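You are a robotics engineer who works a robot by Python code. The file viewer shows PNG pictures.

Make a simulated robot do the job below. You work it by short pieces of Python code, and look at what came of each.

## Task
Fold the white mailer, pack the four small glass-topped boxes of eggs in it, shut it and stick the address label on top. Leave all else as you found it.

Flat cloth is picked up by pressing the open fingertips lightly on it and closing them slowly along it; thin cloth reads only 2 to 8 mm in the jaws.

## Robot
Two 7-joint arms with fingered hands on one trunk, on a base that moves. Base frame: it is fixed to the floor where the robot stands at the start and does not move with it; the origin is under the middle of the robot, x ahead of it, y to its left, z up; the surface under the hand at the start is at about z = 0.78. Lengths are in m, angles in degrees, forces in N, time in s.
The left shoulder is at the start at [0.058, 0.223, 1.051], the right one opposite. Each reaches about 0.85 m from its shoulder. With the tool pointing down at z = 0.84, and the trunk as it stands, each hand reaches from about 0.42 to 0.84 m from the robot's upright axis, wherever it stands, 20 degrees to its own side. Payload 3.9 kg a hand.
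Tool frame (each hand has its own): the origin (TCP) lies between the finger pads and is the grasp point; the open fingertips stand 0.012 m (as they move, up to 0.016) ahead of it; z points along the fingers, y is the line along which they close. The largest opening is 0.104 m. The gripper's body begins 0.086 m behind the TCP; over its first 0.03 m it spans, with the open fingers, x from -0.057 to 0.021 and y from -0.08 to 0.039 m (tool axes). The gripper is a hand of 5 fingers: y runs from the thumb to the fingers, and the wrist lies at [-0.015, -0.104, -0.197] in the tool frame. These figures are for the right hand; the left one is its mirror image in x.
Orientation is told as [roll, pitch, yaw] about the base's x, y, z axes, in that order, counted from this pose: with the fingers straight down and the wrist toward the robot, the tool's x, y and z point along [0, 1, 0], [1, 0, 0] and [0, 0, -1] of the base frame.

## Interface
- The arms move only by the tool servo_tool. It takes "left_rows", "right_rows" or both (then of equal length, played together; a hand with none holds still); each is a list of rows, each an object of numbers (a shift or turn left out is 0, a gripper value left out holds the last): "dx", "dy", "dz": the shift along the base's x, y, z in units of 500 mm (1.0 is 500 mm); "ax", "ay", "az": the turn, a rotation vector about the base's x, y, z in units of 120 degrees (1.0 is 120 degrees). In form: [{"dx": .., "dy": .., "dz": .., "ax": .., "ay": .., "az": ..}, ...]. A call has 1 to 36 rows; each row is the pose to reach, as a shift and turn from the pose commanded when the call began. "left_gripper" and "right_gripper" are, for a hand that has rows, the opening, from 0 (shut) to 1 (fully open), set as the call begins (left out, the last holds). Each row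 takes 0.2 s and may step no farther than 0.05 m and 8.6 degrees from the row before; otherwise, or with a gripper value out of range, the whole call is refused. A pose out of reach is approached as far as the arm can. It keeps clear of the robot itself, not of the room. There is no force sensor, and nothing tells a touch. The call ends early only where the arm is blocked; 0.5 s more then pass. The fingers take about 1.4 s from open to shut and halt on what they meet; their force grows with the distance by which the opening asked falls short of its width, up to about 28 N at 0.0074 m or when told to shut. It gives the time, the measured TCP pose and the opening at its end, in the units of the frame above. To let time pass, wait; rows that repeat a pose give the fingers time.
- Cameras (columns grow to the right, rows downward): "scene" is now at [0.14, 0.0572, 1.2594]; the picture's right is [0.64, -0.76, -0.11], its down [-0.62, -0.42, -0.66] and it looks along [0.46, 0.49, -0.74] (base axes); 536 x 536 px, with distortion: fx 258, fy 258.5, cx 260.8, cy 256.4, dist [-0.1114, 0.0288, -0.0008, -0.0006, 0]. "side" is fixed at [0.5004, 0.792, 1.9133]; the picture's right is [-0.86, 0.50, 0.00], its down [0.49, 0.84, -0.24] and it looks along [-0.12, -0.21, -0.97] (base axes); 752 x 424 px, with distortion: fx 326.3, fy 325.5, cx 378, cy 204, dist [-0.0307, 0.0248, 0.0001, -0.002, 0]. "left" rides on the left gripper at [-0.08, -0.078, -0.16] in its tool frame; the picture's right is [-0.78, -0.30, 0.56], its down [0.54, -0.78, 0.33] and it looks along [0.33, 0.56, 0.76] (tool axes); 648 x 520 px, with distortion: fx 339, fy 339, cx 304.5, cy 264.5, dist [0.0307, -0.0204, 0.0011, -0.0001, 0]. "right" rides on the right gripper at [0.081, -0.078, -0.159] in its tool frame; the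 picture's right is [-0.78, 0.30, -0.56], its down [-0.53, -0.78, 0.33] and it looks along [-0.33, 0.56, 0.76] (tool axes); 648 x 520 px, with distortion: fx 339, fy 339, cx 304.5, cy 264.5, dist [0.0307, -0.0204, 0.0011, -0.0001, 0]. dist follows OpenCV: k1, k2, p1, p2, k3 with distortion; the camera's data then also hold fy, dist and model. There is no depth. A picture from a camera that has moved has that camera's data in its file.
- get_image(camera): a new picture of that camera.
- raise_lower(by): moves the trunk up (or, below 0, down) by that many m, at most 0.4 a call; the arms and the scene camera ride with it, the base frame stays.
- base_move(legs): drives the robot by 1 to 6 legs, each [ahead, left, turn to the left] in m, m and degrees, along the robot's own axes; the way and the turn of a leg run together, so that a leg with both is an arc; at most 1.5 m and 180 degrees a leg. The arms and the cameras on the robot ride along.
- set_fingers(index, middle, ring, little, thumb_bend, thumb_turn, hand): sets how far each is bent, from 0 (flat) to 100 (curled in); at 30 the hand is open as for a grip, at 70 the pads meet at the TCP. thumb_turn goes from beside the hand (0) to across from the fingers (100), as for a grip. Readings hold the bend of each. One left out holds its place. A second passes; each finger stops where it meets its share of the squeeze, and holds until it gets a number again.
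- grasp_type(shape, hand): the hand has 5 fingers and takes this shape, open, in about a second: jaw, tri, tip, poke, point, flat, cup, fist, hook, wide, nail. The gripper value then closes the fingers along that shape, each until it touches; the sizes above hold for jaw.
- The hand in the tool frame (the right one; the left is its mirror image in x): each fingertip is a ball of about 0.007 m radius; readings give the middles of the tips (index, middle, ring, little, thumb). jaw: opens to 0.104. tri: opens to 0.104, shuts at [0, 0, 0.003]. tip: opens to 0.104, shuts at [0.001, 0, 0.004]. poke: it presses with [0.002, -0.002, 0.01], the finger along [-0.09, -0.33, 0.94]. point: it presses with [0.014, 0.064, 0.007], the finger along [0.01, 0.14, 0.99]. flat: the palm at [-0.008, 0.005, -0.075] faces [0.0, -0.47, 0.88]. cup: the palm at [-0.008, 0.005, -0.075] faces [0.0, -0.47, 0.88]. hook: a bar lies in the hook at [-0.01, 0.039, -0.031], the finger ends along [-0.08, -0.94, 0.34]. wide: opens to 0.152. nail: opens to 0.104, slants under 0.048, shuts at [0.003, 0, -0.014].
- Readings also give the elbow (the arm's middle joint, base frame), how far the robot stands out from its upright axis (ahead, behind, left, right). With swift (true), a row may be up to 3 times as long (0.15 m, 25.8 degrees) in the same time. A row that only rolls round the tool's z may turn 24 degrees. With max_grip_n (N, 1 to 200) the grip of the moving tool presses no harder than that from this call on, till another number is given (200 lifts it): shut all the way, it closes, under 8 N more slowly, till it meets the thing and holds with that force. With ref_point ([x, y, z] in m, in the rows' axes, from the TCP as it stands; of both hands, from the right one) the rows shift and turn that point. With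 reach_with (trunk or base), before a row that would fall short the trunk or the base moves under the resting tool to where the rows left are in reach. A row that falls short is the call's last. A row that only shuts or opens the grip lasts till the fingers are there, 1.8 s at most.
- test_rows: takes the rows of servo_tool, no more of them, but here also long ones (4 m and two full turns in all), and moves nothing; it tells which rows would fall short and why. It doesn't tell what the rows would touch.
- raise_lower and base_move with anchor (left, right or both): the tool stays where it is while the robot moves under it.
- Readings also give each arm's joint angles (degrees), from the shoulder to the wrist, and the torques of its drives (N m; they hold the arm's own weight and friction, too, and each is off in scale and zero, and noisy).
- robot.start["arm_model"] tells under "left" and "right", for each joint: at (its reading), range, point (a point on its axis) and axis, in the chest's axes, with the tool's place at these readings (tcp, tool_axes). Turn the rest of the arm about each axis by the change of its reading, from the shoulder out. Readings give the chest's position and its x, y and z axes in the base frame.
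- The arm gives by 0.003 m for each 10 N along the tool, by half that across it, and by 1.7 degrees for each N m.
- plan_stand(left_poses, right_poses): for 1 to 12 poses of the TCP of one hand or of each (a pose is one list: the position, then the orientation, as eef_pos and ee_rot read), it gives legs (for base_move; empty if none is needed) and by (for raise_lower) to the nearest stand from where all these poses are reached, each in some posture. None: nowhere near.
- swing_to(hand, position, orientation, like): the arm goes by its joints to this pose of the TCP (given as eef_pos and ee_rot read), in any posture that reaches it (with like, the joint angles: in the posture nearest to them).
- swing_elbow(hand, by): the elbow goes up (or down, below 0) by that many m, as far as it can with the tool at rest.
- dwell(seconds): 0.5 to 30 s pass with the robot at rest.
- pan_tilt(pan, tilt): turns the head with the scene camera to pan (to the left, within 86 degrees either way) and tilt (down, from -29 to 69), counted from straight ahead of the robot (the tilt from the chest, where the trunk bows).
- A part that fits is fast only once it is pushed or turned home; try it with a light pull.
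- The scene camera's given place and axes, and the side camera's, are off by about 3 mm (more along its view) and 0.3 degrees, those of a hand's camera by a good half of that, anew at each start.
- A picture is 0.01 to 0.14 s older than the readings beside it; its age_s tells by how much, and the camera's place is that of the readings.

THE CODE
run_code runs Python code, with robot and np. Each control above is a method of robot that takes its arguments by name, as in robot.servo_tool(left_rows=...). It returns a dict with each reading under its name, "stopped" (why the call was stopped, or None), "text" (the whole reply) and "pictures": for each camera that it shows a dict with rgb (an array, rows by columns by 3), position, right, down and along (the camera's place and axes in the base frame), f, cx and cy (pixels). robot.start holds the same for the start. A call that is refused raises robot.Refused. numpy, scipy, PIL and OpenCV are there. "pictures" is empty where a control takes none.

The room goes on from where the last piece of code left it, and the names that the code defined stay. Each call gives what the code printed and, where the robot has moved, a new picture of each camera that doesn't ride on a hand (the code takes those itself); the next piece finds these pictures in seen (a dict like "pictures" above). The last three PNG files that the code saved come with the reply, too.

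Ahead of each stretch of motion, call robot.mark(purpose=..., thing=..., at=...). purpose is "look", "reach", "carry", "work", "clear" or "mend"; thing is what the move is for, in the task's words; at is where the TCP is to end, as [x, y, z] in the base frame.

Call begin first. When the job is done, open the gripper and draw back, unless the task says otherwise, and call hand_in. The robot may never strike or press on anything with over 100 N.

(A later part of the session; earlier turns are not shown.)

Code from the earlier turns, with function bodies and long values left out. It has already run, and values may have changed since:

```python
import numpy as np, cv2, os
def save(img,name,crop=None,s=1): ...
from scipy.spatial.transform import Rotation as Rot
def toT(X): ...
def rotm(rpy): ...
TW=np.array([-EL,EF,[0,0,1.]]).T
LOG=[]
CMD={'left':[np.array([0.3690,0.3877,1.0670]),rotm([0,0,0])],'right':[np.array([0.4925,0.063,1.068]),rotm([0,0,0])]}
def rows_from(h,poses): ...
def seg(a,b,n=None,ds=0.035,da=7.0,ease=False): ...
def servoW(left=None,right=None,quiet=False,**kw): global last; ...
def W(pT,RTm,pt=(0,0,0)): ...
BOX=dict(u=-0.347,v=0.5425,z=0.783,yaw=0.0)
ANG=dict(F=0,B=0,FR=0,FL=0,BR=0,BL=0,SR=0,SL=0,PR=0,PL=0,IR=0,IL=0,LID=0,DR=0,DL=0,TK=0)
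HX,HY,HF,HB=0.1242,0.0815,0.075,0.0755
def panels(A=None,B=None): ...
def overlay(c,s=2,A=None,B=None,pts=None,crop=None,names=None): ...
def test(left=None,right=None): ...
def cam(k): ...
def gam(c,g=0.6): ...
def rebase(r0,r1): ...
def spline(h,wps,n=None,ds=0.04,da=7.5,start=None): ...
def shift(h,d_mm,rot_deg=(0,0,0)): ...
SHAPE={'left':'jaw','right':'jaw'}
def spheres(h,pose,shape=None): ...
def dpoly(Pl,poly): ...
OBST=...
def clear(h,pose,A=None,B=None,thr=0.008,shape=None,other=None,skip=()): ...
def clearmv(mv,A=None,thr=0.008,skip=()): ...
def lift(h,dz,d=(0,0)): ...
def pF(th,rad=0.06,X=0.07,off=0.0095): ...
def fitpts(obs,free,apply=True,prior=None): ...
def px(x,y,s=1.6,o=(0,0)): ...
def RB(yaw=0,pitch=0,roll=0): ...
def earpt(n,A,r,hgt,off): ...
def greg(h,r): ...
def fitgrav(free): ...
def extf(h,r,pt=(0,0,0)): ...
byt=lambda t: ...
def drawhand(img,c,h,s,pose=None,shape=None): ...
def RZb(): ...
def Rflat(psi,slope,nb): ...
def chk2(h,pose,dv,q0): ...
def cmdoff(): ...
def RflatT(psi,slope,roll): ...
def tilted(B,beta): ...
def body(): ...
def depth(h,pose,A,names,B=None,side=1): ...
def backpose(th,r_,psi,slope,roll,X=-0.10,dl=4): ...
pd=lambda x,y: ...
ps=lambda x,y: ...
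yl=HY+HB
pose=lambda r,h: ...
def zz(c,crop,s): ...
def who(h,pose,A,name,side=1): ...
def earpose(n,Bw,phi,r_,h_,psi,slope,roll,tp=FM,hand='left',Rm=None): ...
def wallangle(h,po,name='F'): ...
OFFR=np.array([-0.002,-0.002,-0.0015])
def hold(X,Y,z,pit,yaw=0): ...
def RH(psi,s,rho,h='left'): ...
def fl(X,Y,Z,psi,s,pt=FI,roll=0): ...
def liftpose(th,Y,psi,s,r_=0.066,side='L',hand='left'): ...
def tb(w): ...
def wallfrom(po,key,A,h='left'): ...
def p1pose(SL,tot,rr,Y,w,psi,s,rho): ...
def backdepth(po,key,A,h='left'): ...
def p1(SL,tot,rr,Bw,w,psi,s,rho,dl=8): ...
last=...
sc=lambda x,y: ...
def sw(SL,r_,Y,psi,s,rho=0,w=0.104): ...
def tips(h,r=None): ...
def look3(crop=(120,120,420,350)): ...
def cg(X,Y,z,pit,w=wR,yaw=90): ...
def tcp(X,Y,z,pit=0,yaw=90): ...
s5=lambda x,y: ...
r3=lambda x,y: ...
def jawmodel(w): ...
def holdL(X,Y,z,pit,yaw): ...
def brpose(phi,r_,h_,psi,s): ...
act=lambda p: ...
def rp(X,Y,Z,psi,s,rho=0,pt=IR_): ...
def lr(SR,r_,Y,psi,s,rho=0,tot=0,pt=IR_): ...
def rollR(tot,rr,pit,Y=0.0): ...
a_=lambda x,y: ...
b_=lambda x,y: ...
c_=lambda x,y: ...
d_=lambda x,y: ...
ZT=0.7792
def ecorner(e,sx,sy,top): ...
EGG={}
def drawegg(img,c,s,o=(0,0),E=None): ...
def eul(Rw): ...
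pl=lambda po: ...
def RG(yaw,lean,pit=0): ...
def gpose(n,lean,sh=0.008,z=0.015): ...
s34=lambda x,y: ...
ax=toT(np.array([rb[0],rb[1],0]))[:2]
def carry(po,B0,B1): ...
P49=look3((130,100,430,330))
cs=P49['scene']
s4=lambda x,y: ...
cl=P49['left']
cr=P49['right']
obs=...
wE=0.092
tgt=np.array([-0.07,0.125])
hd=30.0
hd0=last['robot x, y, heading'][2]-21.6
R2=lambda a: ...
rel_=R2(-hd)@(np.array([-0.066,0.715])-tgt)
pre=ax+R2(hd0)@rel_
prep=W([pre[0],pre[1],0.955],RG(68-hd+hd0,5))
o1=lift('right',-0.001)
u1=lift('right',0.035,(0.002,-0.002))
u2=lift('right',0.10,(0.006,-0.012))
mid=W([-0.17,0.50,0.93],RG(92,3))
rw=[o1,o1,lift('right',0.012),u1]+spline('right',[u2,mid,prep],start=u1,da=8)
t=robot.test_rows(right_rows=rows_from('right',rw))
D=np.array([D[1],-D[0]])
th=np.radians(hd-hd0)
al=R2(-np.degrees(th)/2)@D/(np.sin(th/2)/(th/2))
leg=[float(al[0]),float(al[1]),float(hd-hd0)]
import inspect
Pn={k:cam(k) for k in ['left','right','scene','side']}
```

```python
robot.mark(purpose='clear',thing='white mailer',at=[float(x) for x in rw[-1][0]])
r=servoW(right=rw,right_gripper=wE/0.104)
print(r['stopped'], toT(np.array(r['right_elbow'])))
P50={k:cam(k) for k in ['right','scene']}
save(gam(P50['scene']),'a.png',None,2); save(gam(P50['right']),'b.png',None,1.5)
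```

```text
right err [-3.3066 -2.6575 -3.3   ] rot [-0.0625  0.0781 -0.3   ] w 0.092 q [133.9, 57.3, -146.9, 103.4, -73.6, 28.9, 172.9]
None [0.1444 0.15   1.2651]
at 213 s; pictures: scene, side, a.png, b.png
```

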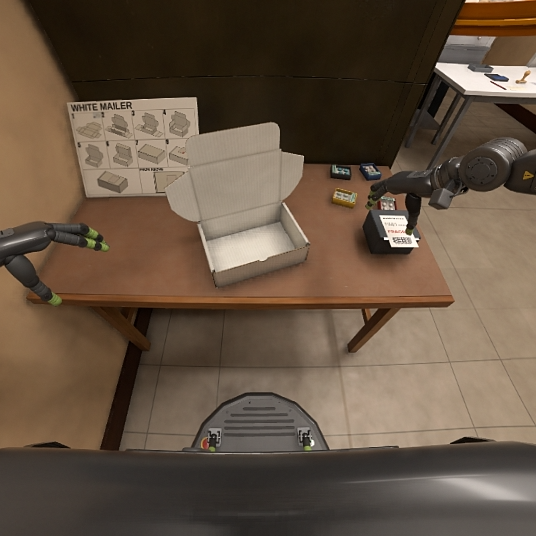

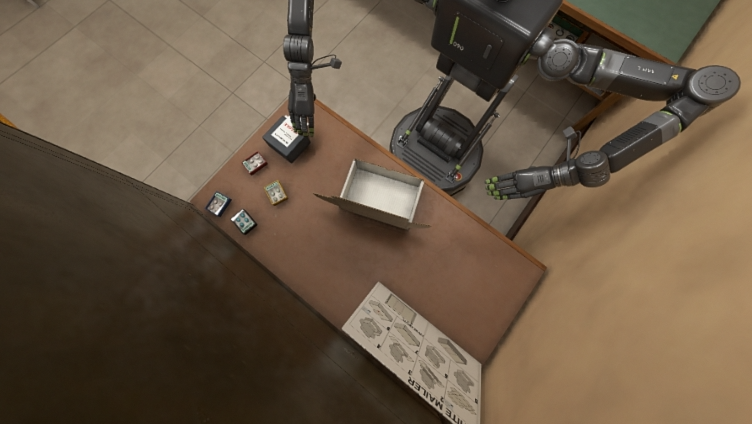

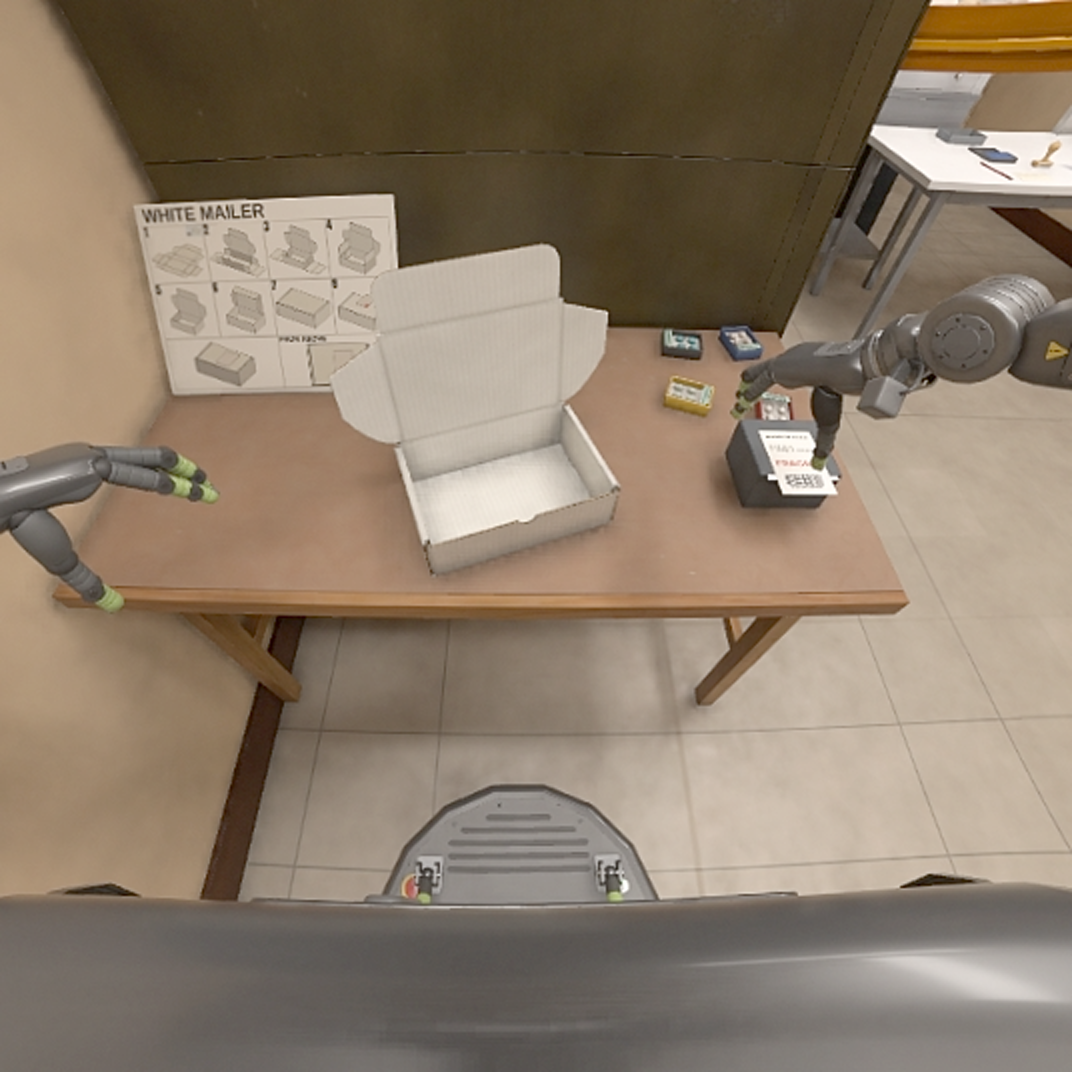

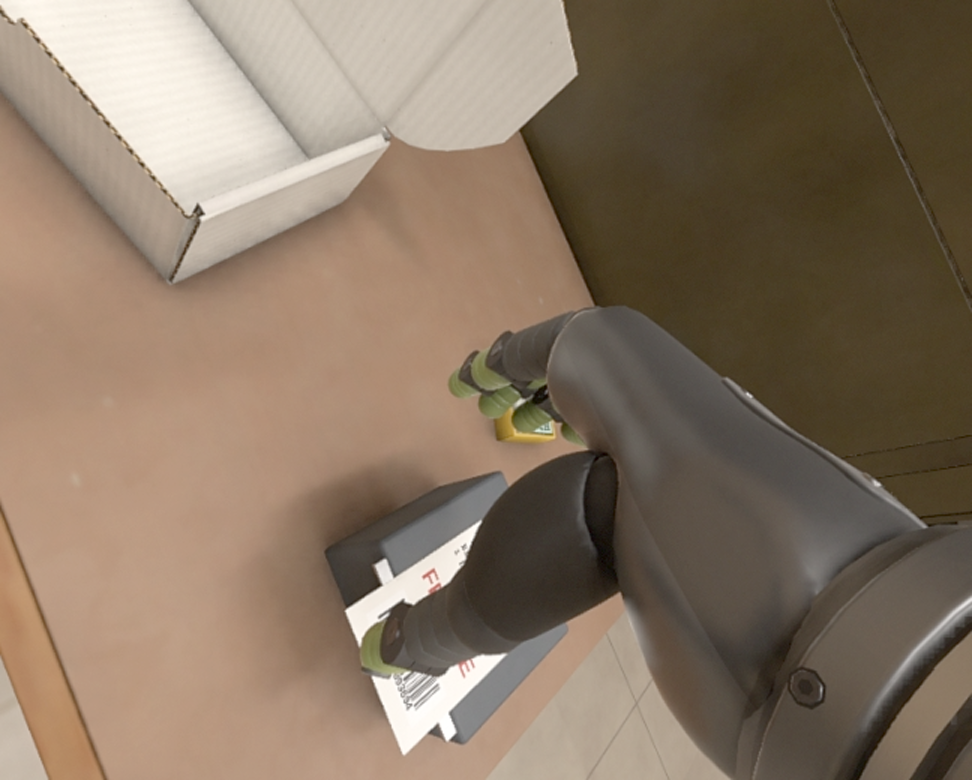

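```python
r0=last
robot.mark(purpose='reach',thing='yellow box of eggs',at=[float(x) for x in gpose('yellow',5)[0]])
r=robot.base_move(legs=[leg]); LOG.append(r)
print(r['text'][:300]); print(r['robot x, y, heading'], r['stopped'])
rebase(r0,r); last=r
print('axis',toT(np.array(r['robot x, y, heading'][:2]+[0])), r['robot x, y, heading'][2]-21.6)
print(cmdoff())
for h in CMD: print(h,toT(np.array(r[h+'_eef_pos'])),(np.array(r[h+'_eef_pos'])-CMD[h][0])@TW*1000, np.degrees(Rot.from_matrix(rotm(r[h+'_ee_rot'])@CMD[h][1].T).as_rotvec())@TW)
P51={k:cam(k) for k in ['left','right','scene','side']}
save(drawegg(overlay(gam(P51['scene']),2),P51['scene'],2),'a.png'); save(drawegg(overlay(gam(P51['right']),1.6),P51['right'],1.6),'b.png'); save(drawegg(overlay(gam(P51['left']),1.6),P51['left'],1.6),'c.png')
```

```text
t: 215.5
left_eef_pos: [0.0505, 0.5641, 1.0017]
left_ee_rot: [-15.1, -15.0, 15.2]
left_grip_width: 0.0949
left_shape: jaw
left_bend: [31.0, 30.0, 30.0, 31.0, 35.0, 97.0]
left_fingertips: [[-0.0064, 0.059, 0.0027], [0.0109, 0.059, 0.0045], [0.0272, 0.0606, 0.0004], [0.0428, 0.0563, -0.0184], [0.0004,
[0.0867, 0.1164, 51.3] None
axis [-0.0763  0.1235  0.    ] 29.699999999999996
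{'left': array([4.1, 2.7, 1.6]), 'right': array([ 3. , -0.8, -2. ])}
left [-0.5059  0.2546  1.0017] [4.9792 4.1672 1.7   ] [-0.0105 -0.096  -0.3259]
right [-0.0673  0.7116  0.9533] [ 1.8673 -1.8139 -1.7   ] [-0.054   0.1307 -0.4999]
at 217 s; pictures: scene, side, a.png, b.png, c.png
```

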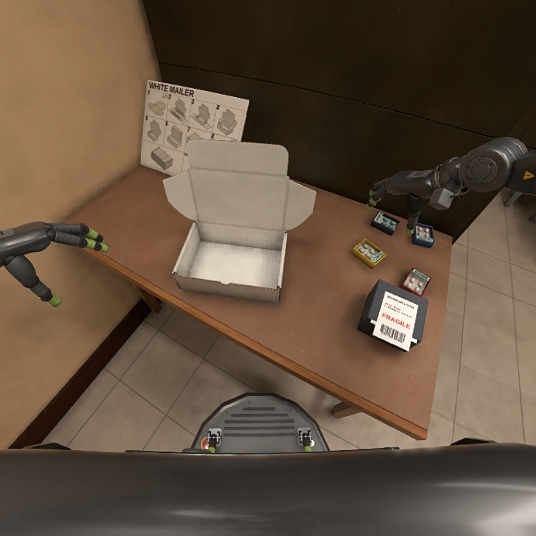

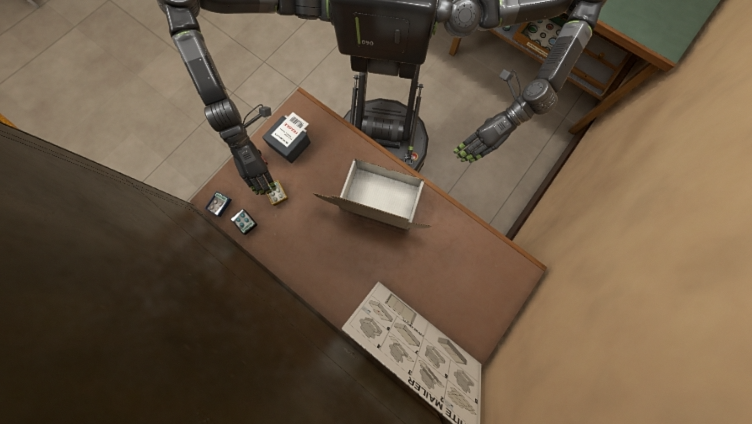

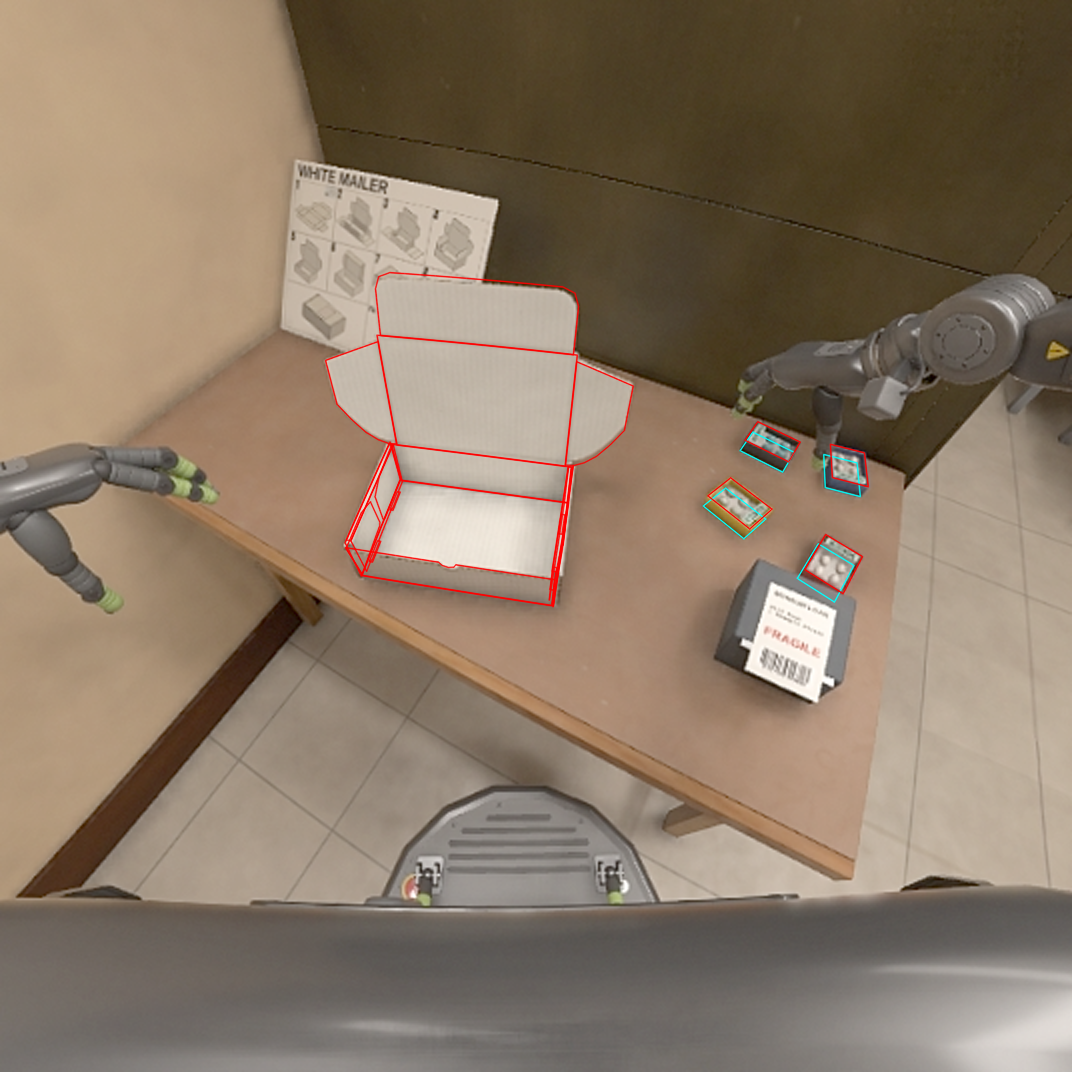

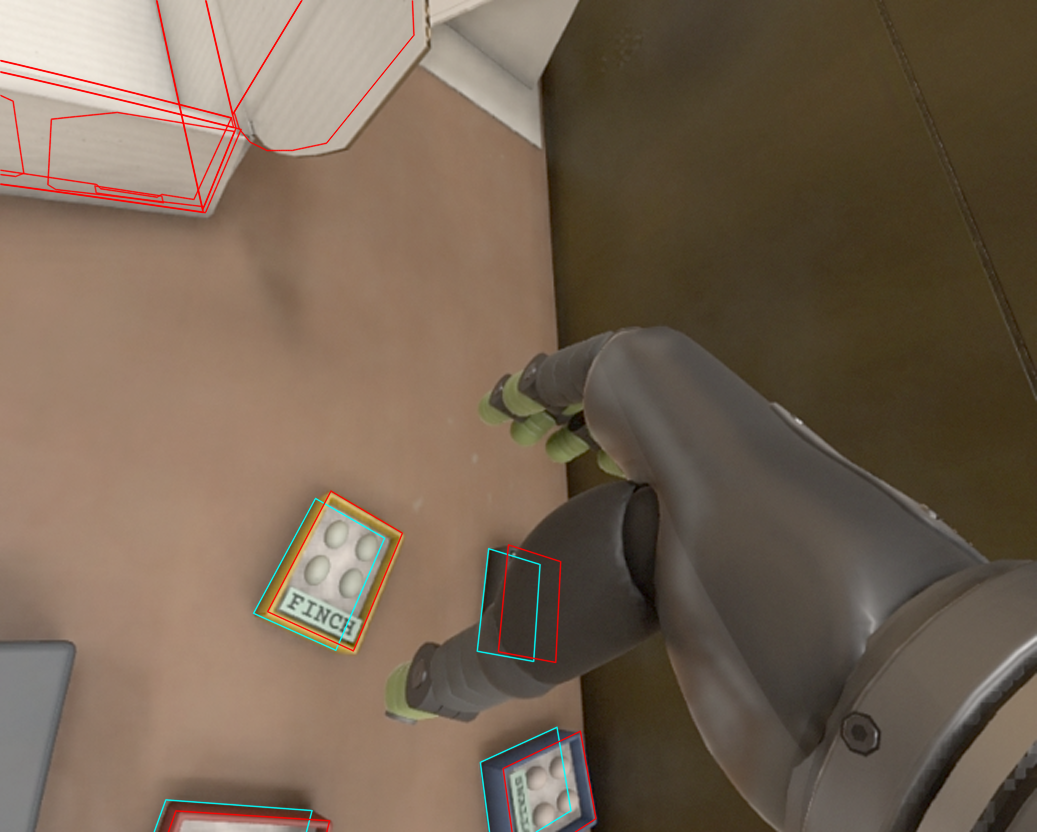

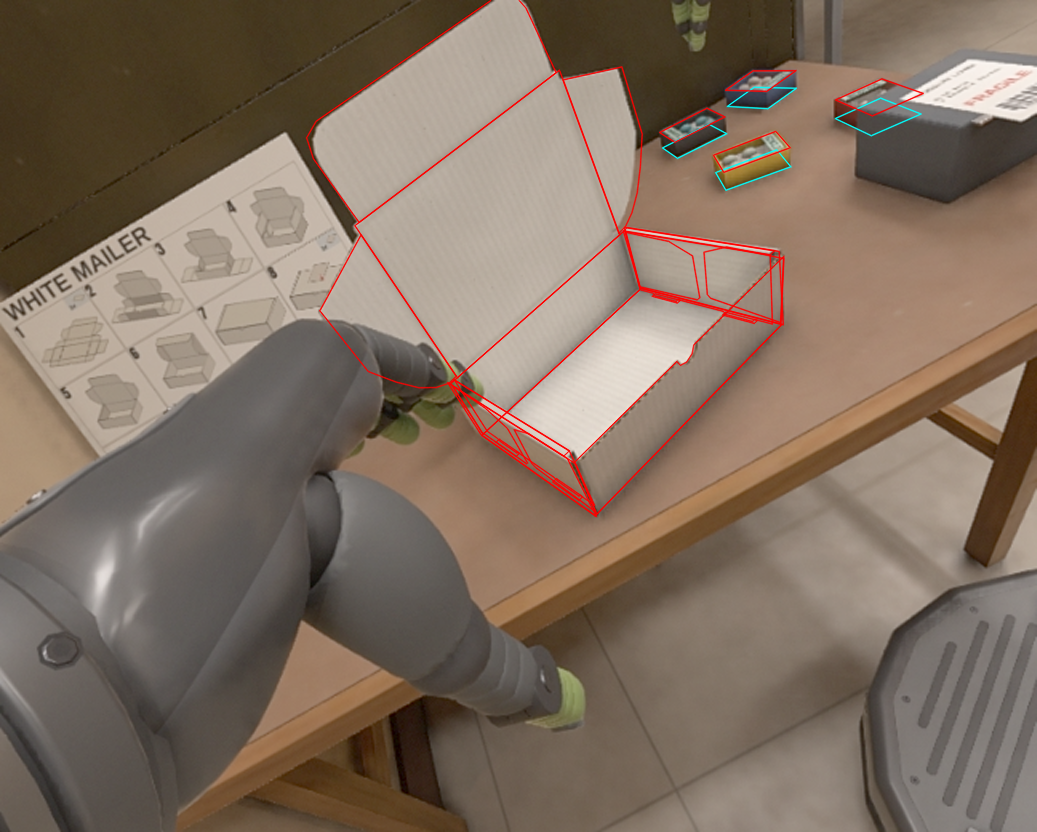

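```python
save(overlay(gam(P51['right']),4,crop=(60,0,310,160)),'a.png'); save(gam(P51['right']),'b.png',(60,0,310,160),4); save(gam(P50['right']),'c.png',(0,0,400,220),3)
```

```text
at 217 s; pictures: a.png, b.png, c.png
```

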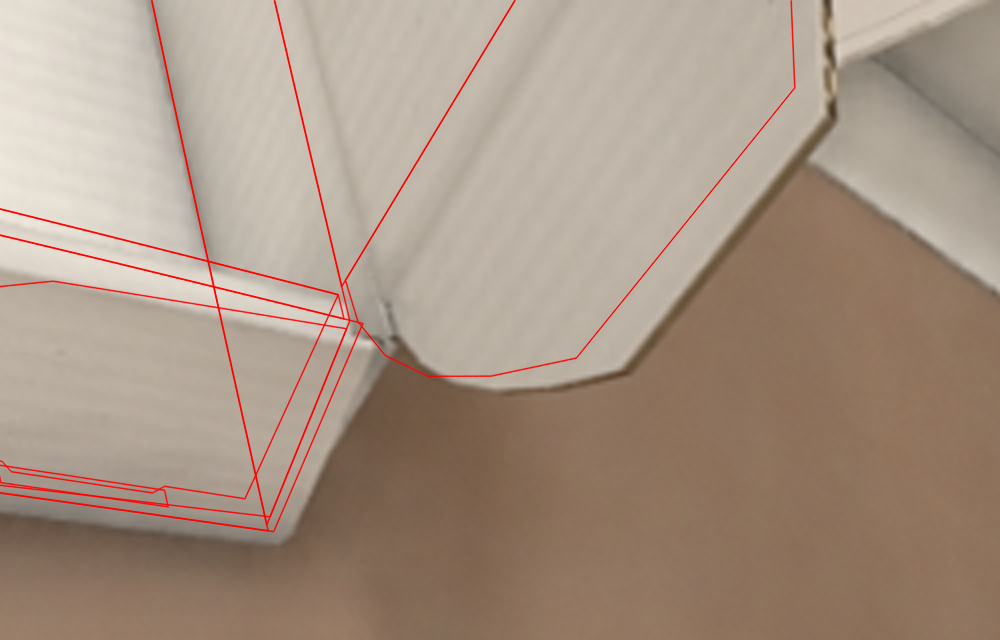

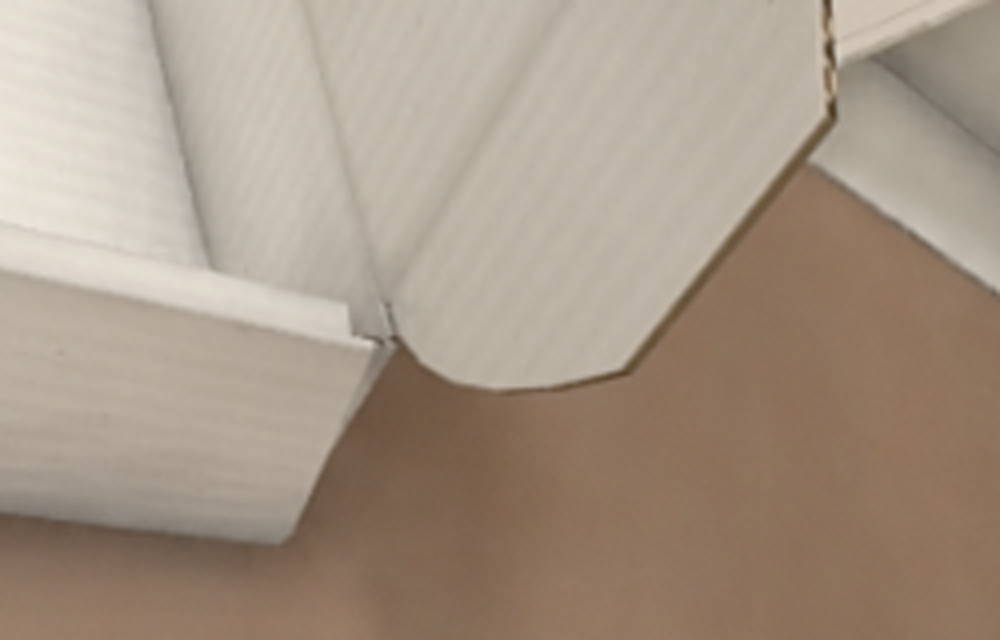

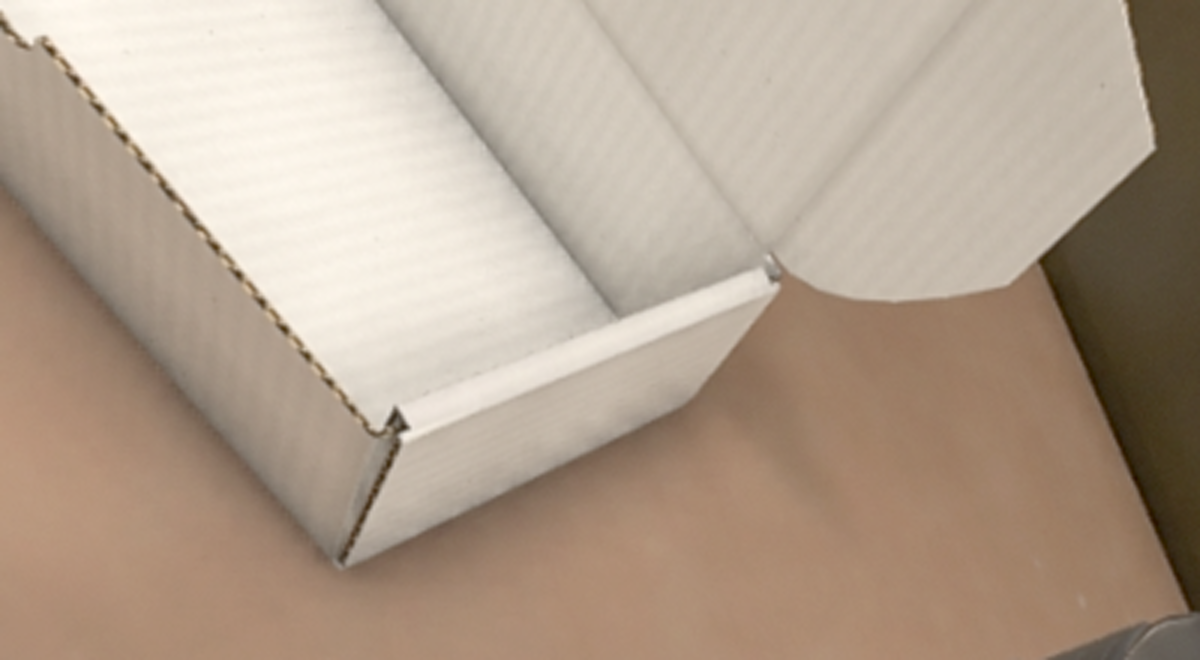

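```python
save(gam(P51['left']),'a.png',(180,0,520,340),3); save(gam(P51['scene']),'b.png',(150,125,330,315),6)
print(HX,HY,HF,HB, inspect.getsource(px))
```

```text
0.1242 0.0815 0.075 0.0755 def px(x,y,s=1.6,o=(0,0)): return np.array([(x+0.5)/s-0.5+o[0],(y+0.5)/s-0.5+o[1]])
at 217 s; pictures: a.png, b.png
```

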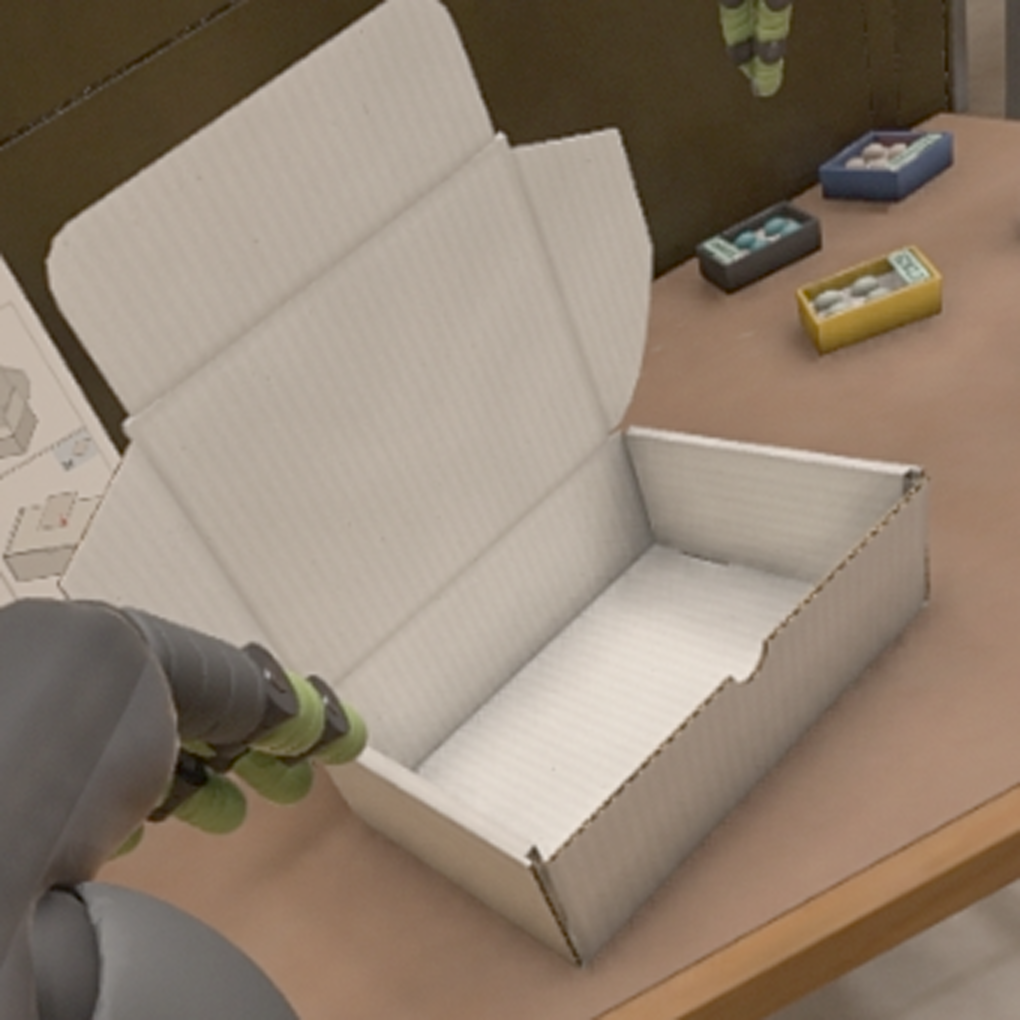

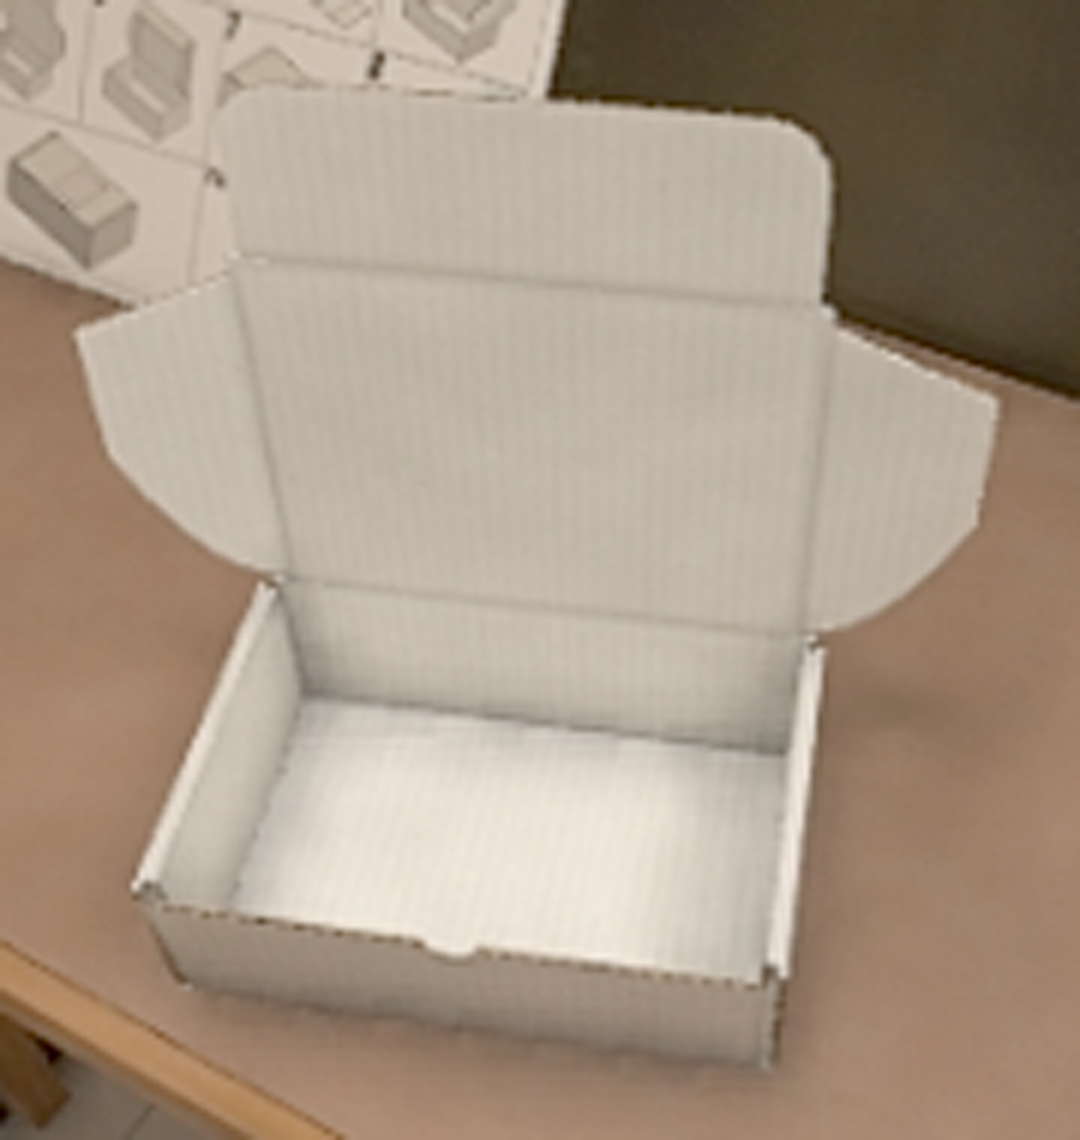

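```python
cR=P51['right'];cR0=P50['right'];cL=P51['left'];cS=P51['scene']
a=lambda x,y:px(x,y,4,(60,0)); b=lambda x,y:px(x,y,3); c_=lambda x,y:px(x,y,3,(180,0)); d_=lambda x,y:px(x,y,6,(150,125))
bo=lambda sx,sy:(sx*0.1252,sy*0.0828,-0.002)
obs=[(cR,a(372,348),'SR',(0.2017,0.0828)),(cR,a(385,303),'LID',(0.1142,yl,0.001)),(cR,a(628,373),'DR',(0.18,yl+0.068)),(cR,a(835,120),'DR',(0.18,yl+0.13)),(cR,a(285,543),'base',bo(1,1)),
(cR0,b(342,568),'base',bo(1,-1)),(cR0,b(695,398),'base',bo(1,1)),(cR0,b(402,440),'SR',(0.2017,-0.0828)),(cR0,b(780,283),'SR',(0.2017,0.0828)),(cR0,b(1010,285),'DR',(0.18,yl+0.068,0)),(cR0,b(1153,147),'DR',(0.18,yl+0.13,0)),(cR0,b(45,40),'F',(0.01,-HY-HF,0)),
(cL,c_(582,965),'base',bo(-1,-1)),(cL,c_(927,603),'base',bo(1,-1)),(cL,c_(527,867),'SL',(-0.2017,-0.0828)),(cL,c_(927,475),'SR',(0.2017,-0.0828)),(cL,c_(617,128),'DR',(0.18,yl+0.13,0)),(cL,c_(60,585),'DL',(-0.18,yl+0.13,0)),(cL,c_(502,134),'LID',(0.1142,yl+0.16,0)),(cL,c_(123,423),'LID',(-0.1142,yl+0.16,0)),(cL,c_(731,679),'F',(-0.01,-HY-HF,0)),(cL,c_(767,643),'F',(0.01,-HY-HF,0)),
(cL,c_(220,115),'TK',(-0.09,yl+0.23),(0.09,yl+0.23)),
(cS,d_(998,402),'DR',(0.18,yl+0.13,0)),(cS,d_(76,332),'DL',(-0.18,yl+0.13,0)),(cS,d_(133,888),'SL',(-0.2017,-0.0828)),(cS,d_(600,103),'TK',(-0.09,yl+0.23),(0.09,yl+0.23))]
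A,B=fitpts(obs,['u','v','yaw','F','B','SR','SL','LID','DR','DL','TK'],apply=False)
save(overlay(gam(cR),1.6,A,B),'a.png');save(overlay(gam(cR0),1.6,A,B),'b.png');save(overlay(gam(cL),1.6,A,B),'c.png')
```

```text
{'u': -0.3702, 'v': 0.5115, 'yaw': 20.3813, 'F': 85.3683, 'B': 83.2953, 'SR': 89.0469, 'SL': 86.8564, 'LID': 1.783, 'DR': 0.8154, 'DL': 13.0731, 'TK': 4.4708} res [-0.1 -2.1  0.3  0.3 -0.8  1.   0.3 -1.9 -1.8  0.4 -0.3 -0.6 -3.2  1.3  3.  -2.8  2.5 -0.8  0.7 -0.1  4.  -1.4 -0.3 -4.8  2.1  1.3  1.8  0.6 -0.3
 -0.7 -0.1 -4.3  0.2 -1.   0.5 -1.6  0.3 -1.   0.8 -0.8  2.  -2.4  0.4 -0.9  1.   0.8 -0.7  0.9 -0.4 -0.6 -0.8 -0.4]
at 217 s; pictures: a.png, b.png, c.png
```

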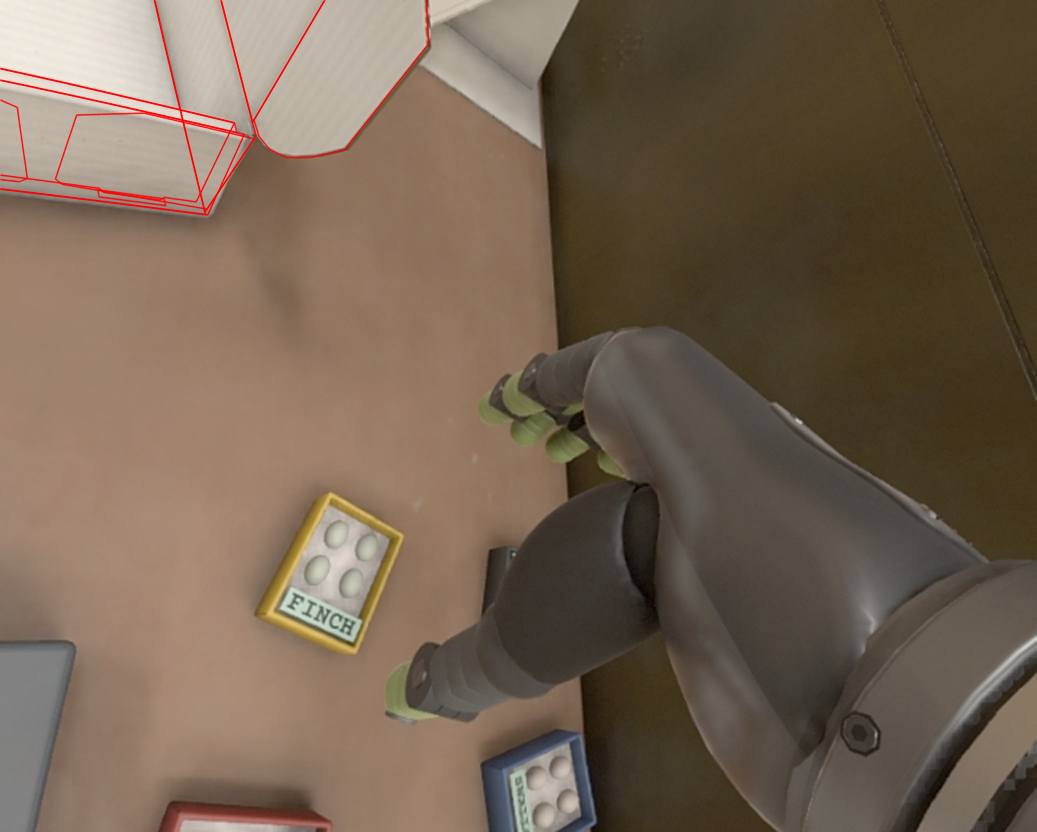

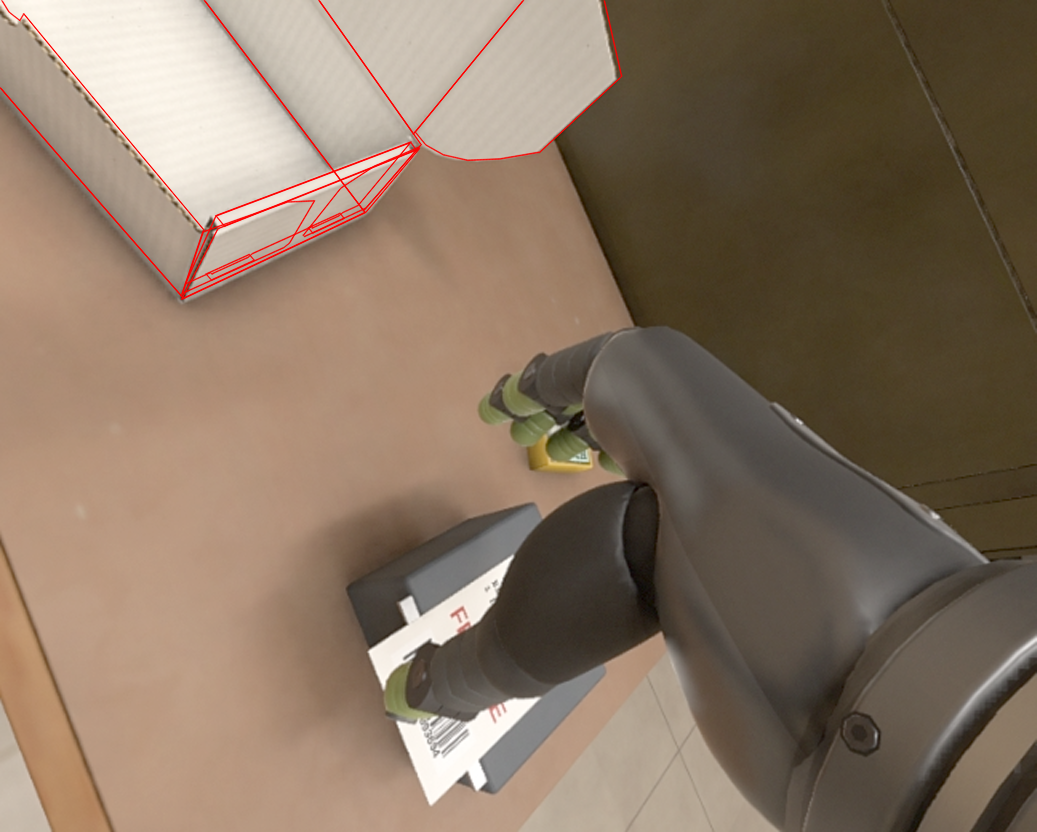

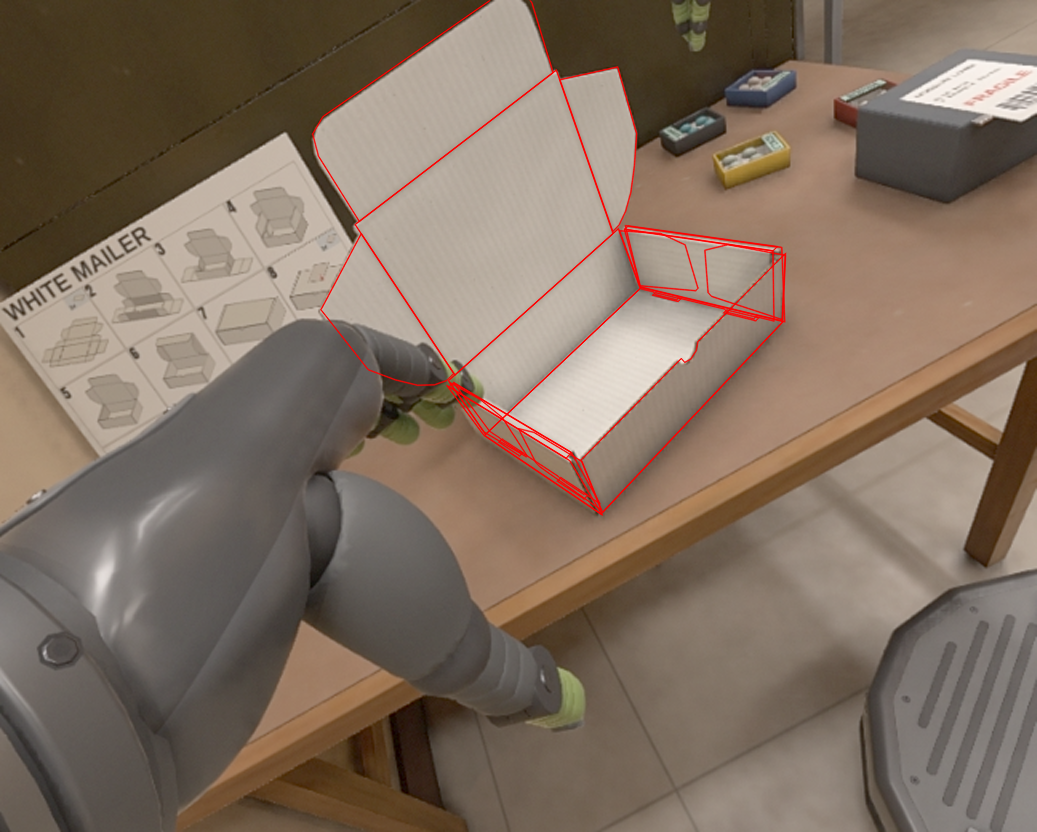

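```python
BOX.update(u=-0.3705,v=0.5115,yaw=20.2); ANG.update(F=85.4,B=84.5,SR=89,SL=88,LID=0.5,DR=1,DL=13,TK=3)
co=cmdoff()
for h in CMD: shift(h,co[h],(0,0,-0.33))
print(cmdoff(), OFFR, OBST)
OFFR=np.array([-0.001,-0.001,0.0])
def eggdist(S,e):
    Rz=Rot.from_euler('z',e[2],degrees=True).as_matrix(); p=(S[:,:3]-np.array([e[0],e[1],(e[6] if len(e)>6 else ZT)+e[5]/2]))@Rz
    q=np.abs(p)-np.array([e[3],e[4],e[5]])/2
    return (np.linalg.norm(np.maximum(q,0),axis=1)+np.minimum(q.max(1),0)-S[:,3]).min()
def eggclear(h,po,shape,E,thr=0.008):
    o={}
    for n,S in spheres(h,po,shape).items():
        for m,e in E.items():
            d=eggdist(S,e)
            if d<thr: o[n+'-'+m]=round(d*1000,1)
    return o
def target(n,X,Y,dyaw=0):
    e=EGG[n]; p=Rot.from_euler('z',BOX['yaw'],degrees=True).apply([X,Y,0])+[BOX['u'],BOX['v'],0]
    return np.array([p[0],p[1],BOX['yaw']+dyaw,e[3],e[4],e[5],BOX['z']])
def moved(po,e0,e1,dz=0):
    Rz=Rot.from_euler('z',e1[2]-e0[2],degrees=True).as_matrix()
    z0_=e0[6] if len(e0)>6 else ZT; z1_=e1[6] if len(e1)>6 else ZT
    p=Rz@(toT(po[0])-np.array([e0[0],e0[1],z0_]))+np.array([e1[0],e1[1],z1_+dz])
    return (TW@p,TW@Rz@TW.T@po[1])
def gp(n,lean,pit=0,sh=0.008,z=0.015):
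    e=EGG[n]; Rm=RG(90+e[2],lean,pit); d=Rot.from_euler('z',e[2],degrees=True).apply([0,-sh,0])
    return W(np.array([e[0],e[1],ZT+z])+d,Rm)
GP={'yellow':gp('yellow',5),'red':gp('red',5),'blue':gp('blue',30,sh=0.010,z=0.016),'black':gp('black',30,sh=0.008,z=0.016)}
LAY={'yellow':(-0.042,-0.038),'red':(0.05,-0.029),'blue':(-0.046,0.036),'black':(0.046,0.045)}
placed={}
for n in ['yellow','red','blue','black']:
    w=EGG[n][3]; t=target(n,*LAY[n]); pp=moved(GP[n],EGG[n],t)
    print('==',n)
    print(' pick',clear('right',GP[n],shape=jawmodel(w+0.02)),eggclear('right',GP[n],jawmodel(w+0.02),{k:v for k,v in EGG.items() if k not in placed}))
    print(' place',clear('right',pp,shape=jawmodel(w+0.012),thr=0.012),eggclear('right',pp,jawmodel(w+0.012),placed,0.012))
    placed[n]=t
    for nm,po in (('pick',GP[n]),('place',pp)):
        t_=test(right=seg(CMD['right'],po,n=6)) if False else None
```

```text
{'left': array([-0.2, -0.1,  0. ]), 'right': array([-0.2, -0.2, -0. ])} [-0.002  -0.002  -0.0015] {'table': ([-0.977, 0.348, 0.72], [0.162, 0.95, 0.7792]), 'printer': ([-0.032, 0.505, 0.78], [0.1, 0.612, 0.862]), 'label': ([0.0, 0.46, 0.85], [0.085, 0.6, 0.87]), 'back': ([-1, 0.95, 0], [0.2, 1.0, 2]), 'sheet': ([-0.97, 0.75, 0.78], [-0.547, 0.95, 0.93]), 'sheet2': ([-0.97, 0.83, 0.78], [-0.547, 0.95, 1.06])}
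== yellow
 pick {'thumb-table': 4, 'index-table': 4, 'middle-table': 4} {'thumb-yellow': np.float64(6.0)}
 place {'thumb-base': 4, 'thumb-table': 7, 'index-base': 4, 'index-table': 6, 'middle-base': 4, 'middle-FL': 11, 'middle-IL': 7, 'middle-table': 6, 'ring-base': 10, 'ring-IL': 10, 'ring-table': 12} {}
== red
 pick {'thumb-table': 4, 'index-table': 4, 'middle-table': 4} {}
 place {'thumb-base': 4, 'thumb-IR': 10, 'thumb-table': 7, 'index-base': 4, 'index-table': 6, 'middle-base': 4, 'middle-table': 6, 'ring-base': 10, 'ring-table': 12} {'index-yellow': np.float64(3.9), 'middle-yellow': np.float64(-2.0), 'ring-yellow': np.float64(1.7)}
== blue
 pick {'thumb-table': 6, 'index-table': 3} {}
 place {'thumb-base': 6, 'thumb-table': 8, 'index-base': 3, 'index-table': 5, 'middle-base': 10, 'middle-BL': 12, 'middle-IL': 7, 'ring-IL': 10} {}
== black
 pick {'thumb-table': 6, 'index-table': 3} {'thumb-black': np.float64(6.3)}
 place {'thumb-base': 6, 'thumb-IR': 10, 'thumb-table': 8, 'index-base': 3, 'index-table': 5, 'middle-base': 10} {'index-blue': np.float64(7.3), 'middle-blue': np.float64(3.2), 'ring-blue': np.float64(9.4)}
at 220 s; pictures: scene, side
```

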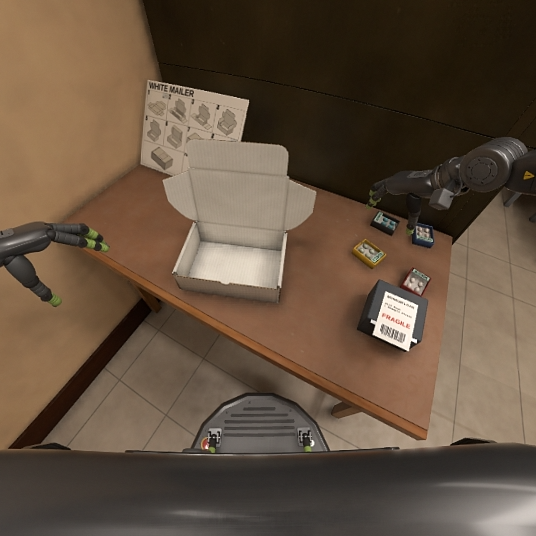

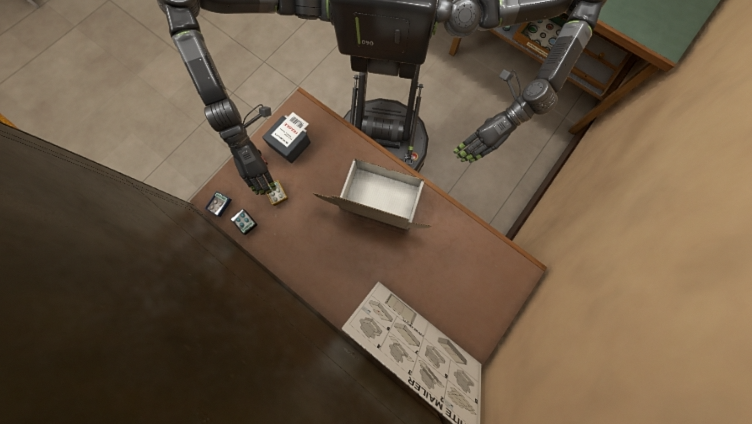

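```python
LAY={'yellow':(-0.043,-0.038),'red':(0.055,-0.029),'blue':(-0.047,0.036),'black':(0.048,0.045)}
def up(po,dz,d=(0,0)): return (po[0]+TW@np.array([d[0],d[1],dz]),po[1])
def cmdp(po): return (po[0]-TW@OFFR,po[1])
def heldpts(po,po0,e):
    g=np.array([[sx,sy,t] for sx in np.linspace(-1,1,7) for sy in np.linspace(-1,1,7) for t in (0,1) if abs(sx)==1 or abs(sy)==1])
    Pw=np.array([TW@ecorner(e,*x) for x in g]); loc=(Pw-po0[0])@po0[1]
    return np.c_[(loc@po[1].T+po[0])@TW,np.zeros(len(g))]
def dense(rows,start,k=3):
    out=[];p=start
    for q in rows: out+=seg(p,q,n=k); p=q
    return out
def pathclear(rows,start,shape,E,held=None,thr=0.02,skip=('table','base')):
    o={}
    def upd(k,d,i):
        if k not in o or d<o[k][0]: o[k]=(round(float(d),1),round(i/3,1))
    for i,po in enumerate(dense(rows,start)):
        for k,d in clear('right',po,shape=shape,thr=thr,skip=skip).items(): upd(k,d,i)
        for k,d in eggclear('right',po,shape,E,thr).items(): upd(k,d,i)
        if held is not None:
            S=heldpts(po,*held)
            for m,(T,poly) in panels().items():
                if m.startswith('slot') or m in skip or m[0] in 'FB' and len(m)==2: continue
                d=dpoly((S[:,:3]-T[:3,3])@T[:3,:3],poly).min()
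                if d<thr: upd('held-'+m,d*1000,i)
            for m,(lo,hi) in OBST.items():
                d=np.linalg.norm(np.maximum(0,np.maximum(np.array(lo)-S[:,:3],S[:,:3]-np.array(hi))),axis=1).min()
                if d<thr and m not in skip: upd('held-'+m,d*1000,i)
            for m,e in E.items():
                d=eggdist(S,e)
                if d<thr: upd('held-'+m,d*1000,i)
    return {k:v for k,v in o.items() if k.split('-')[1] not in('FL','FR','BL','BR','SL','SR','PL','PR') or v[0]<8}
def slow(rows,start,steps):
    "append a gentle straight landing"
    return rows
def mid(pT,yaw,lean=5): return W(np.array(pT),RG(yaw,lean))
n='yellow'; g=GP[n]; t=target(n,*LAY[n]); pp=moved(g,EGG[n],t)
dn=spline('right',[up(g,0.06),up(g,0.02)],ds=0.04)+[up(g,0.007),up(g,0.001),g]
print(len(dn),pathclear(dn,CMD['right'],jawmodel(wE),EGG))
def carrypath(g,pp,via,h0=0.035,ds=0.04):
    a=[up(g,0.004),up(g,0.016)]
    a+=spline('right',[up(g,h0)]+via+[up(pp,0.05),up(pp,0.022)],start=a[-1],ds=ds)
    return a+[up(pp,0.010),up(pp,0.004),up(pp,0.001),up(pp,-0.0005)]
cy=carrypath(g,pp,[mid((-0.13,0.63,0.89),80),mid((-0.21,0.535,0.915),95),mid((-0.33,0.485,0.91),108),up(pp,0.085,(0.012,0.004))])
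print(len(cy),pathclear(cy,g,jawmodel(0.073),{k:v for k,v in EGG.items() if k!=n},(g,EGG[n])))
test(right=dn+cy[:36-len(dn)]); print(len(dn)+len(cy))
```

```text
7 {'thumb-yellow': (5.9, 6.3), 'index-yellow': (8.7, 6.3), 'middle-yellow': (9.6, 4.3), 'ring-yellow': (10.6, 4.7), 'little-yellow': (13.9, 6.7)}
20 {'middle-IL': (9.0, 15.7), 'ring-IL': (11.0, 17.3), 'held-F': (16.8, 19.0), 'index-IL': (19.0, 16.0), 'index-F': (19.0, 19.3)}
right hand would fall short: row 12, 13, 14, 15, 16, 17 (row 12: joint 3, 7 at its end (1 is at the shoulder); short by 0.025 m and 1.0 degrees; another posture of the arm reaches the last pose; with reach_with the robot looks for a place from which the rows are in reach)
right fingertips at the last pose, as now bent (base frame): [[0.237, 0.57, 0.792], [0.249, 0.581, 0.793], [0.26, 0.592, 0.798], [0.272, 0.6, 0.816], [0.312, 0.494, 0.793]]
27
at 222 s; pictures: scene, side
```

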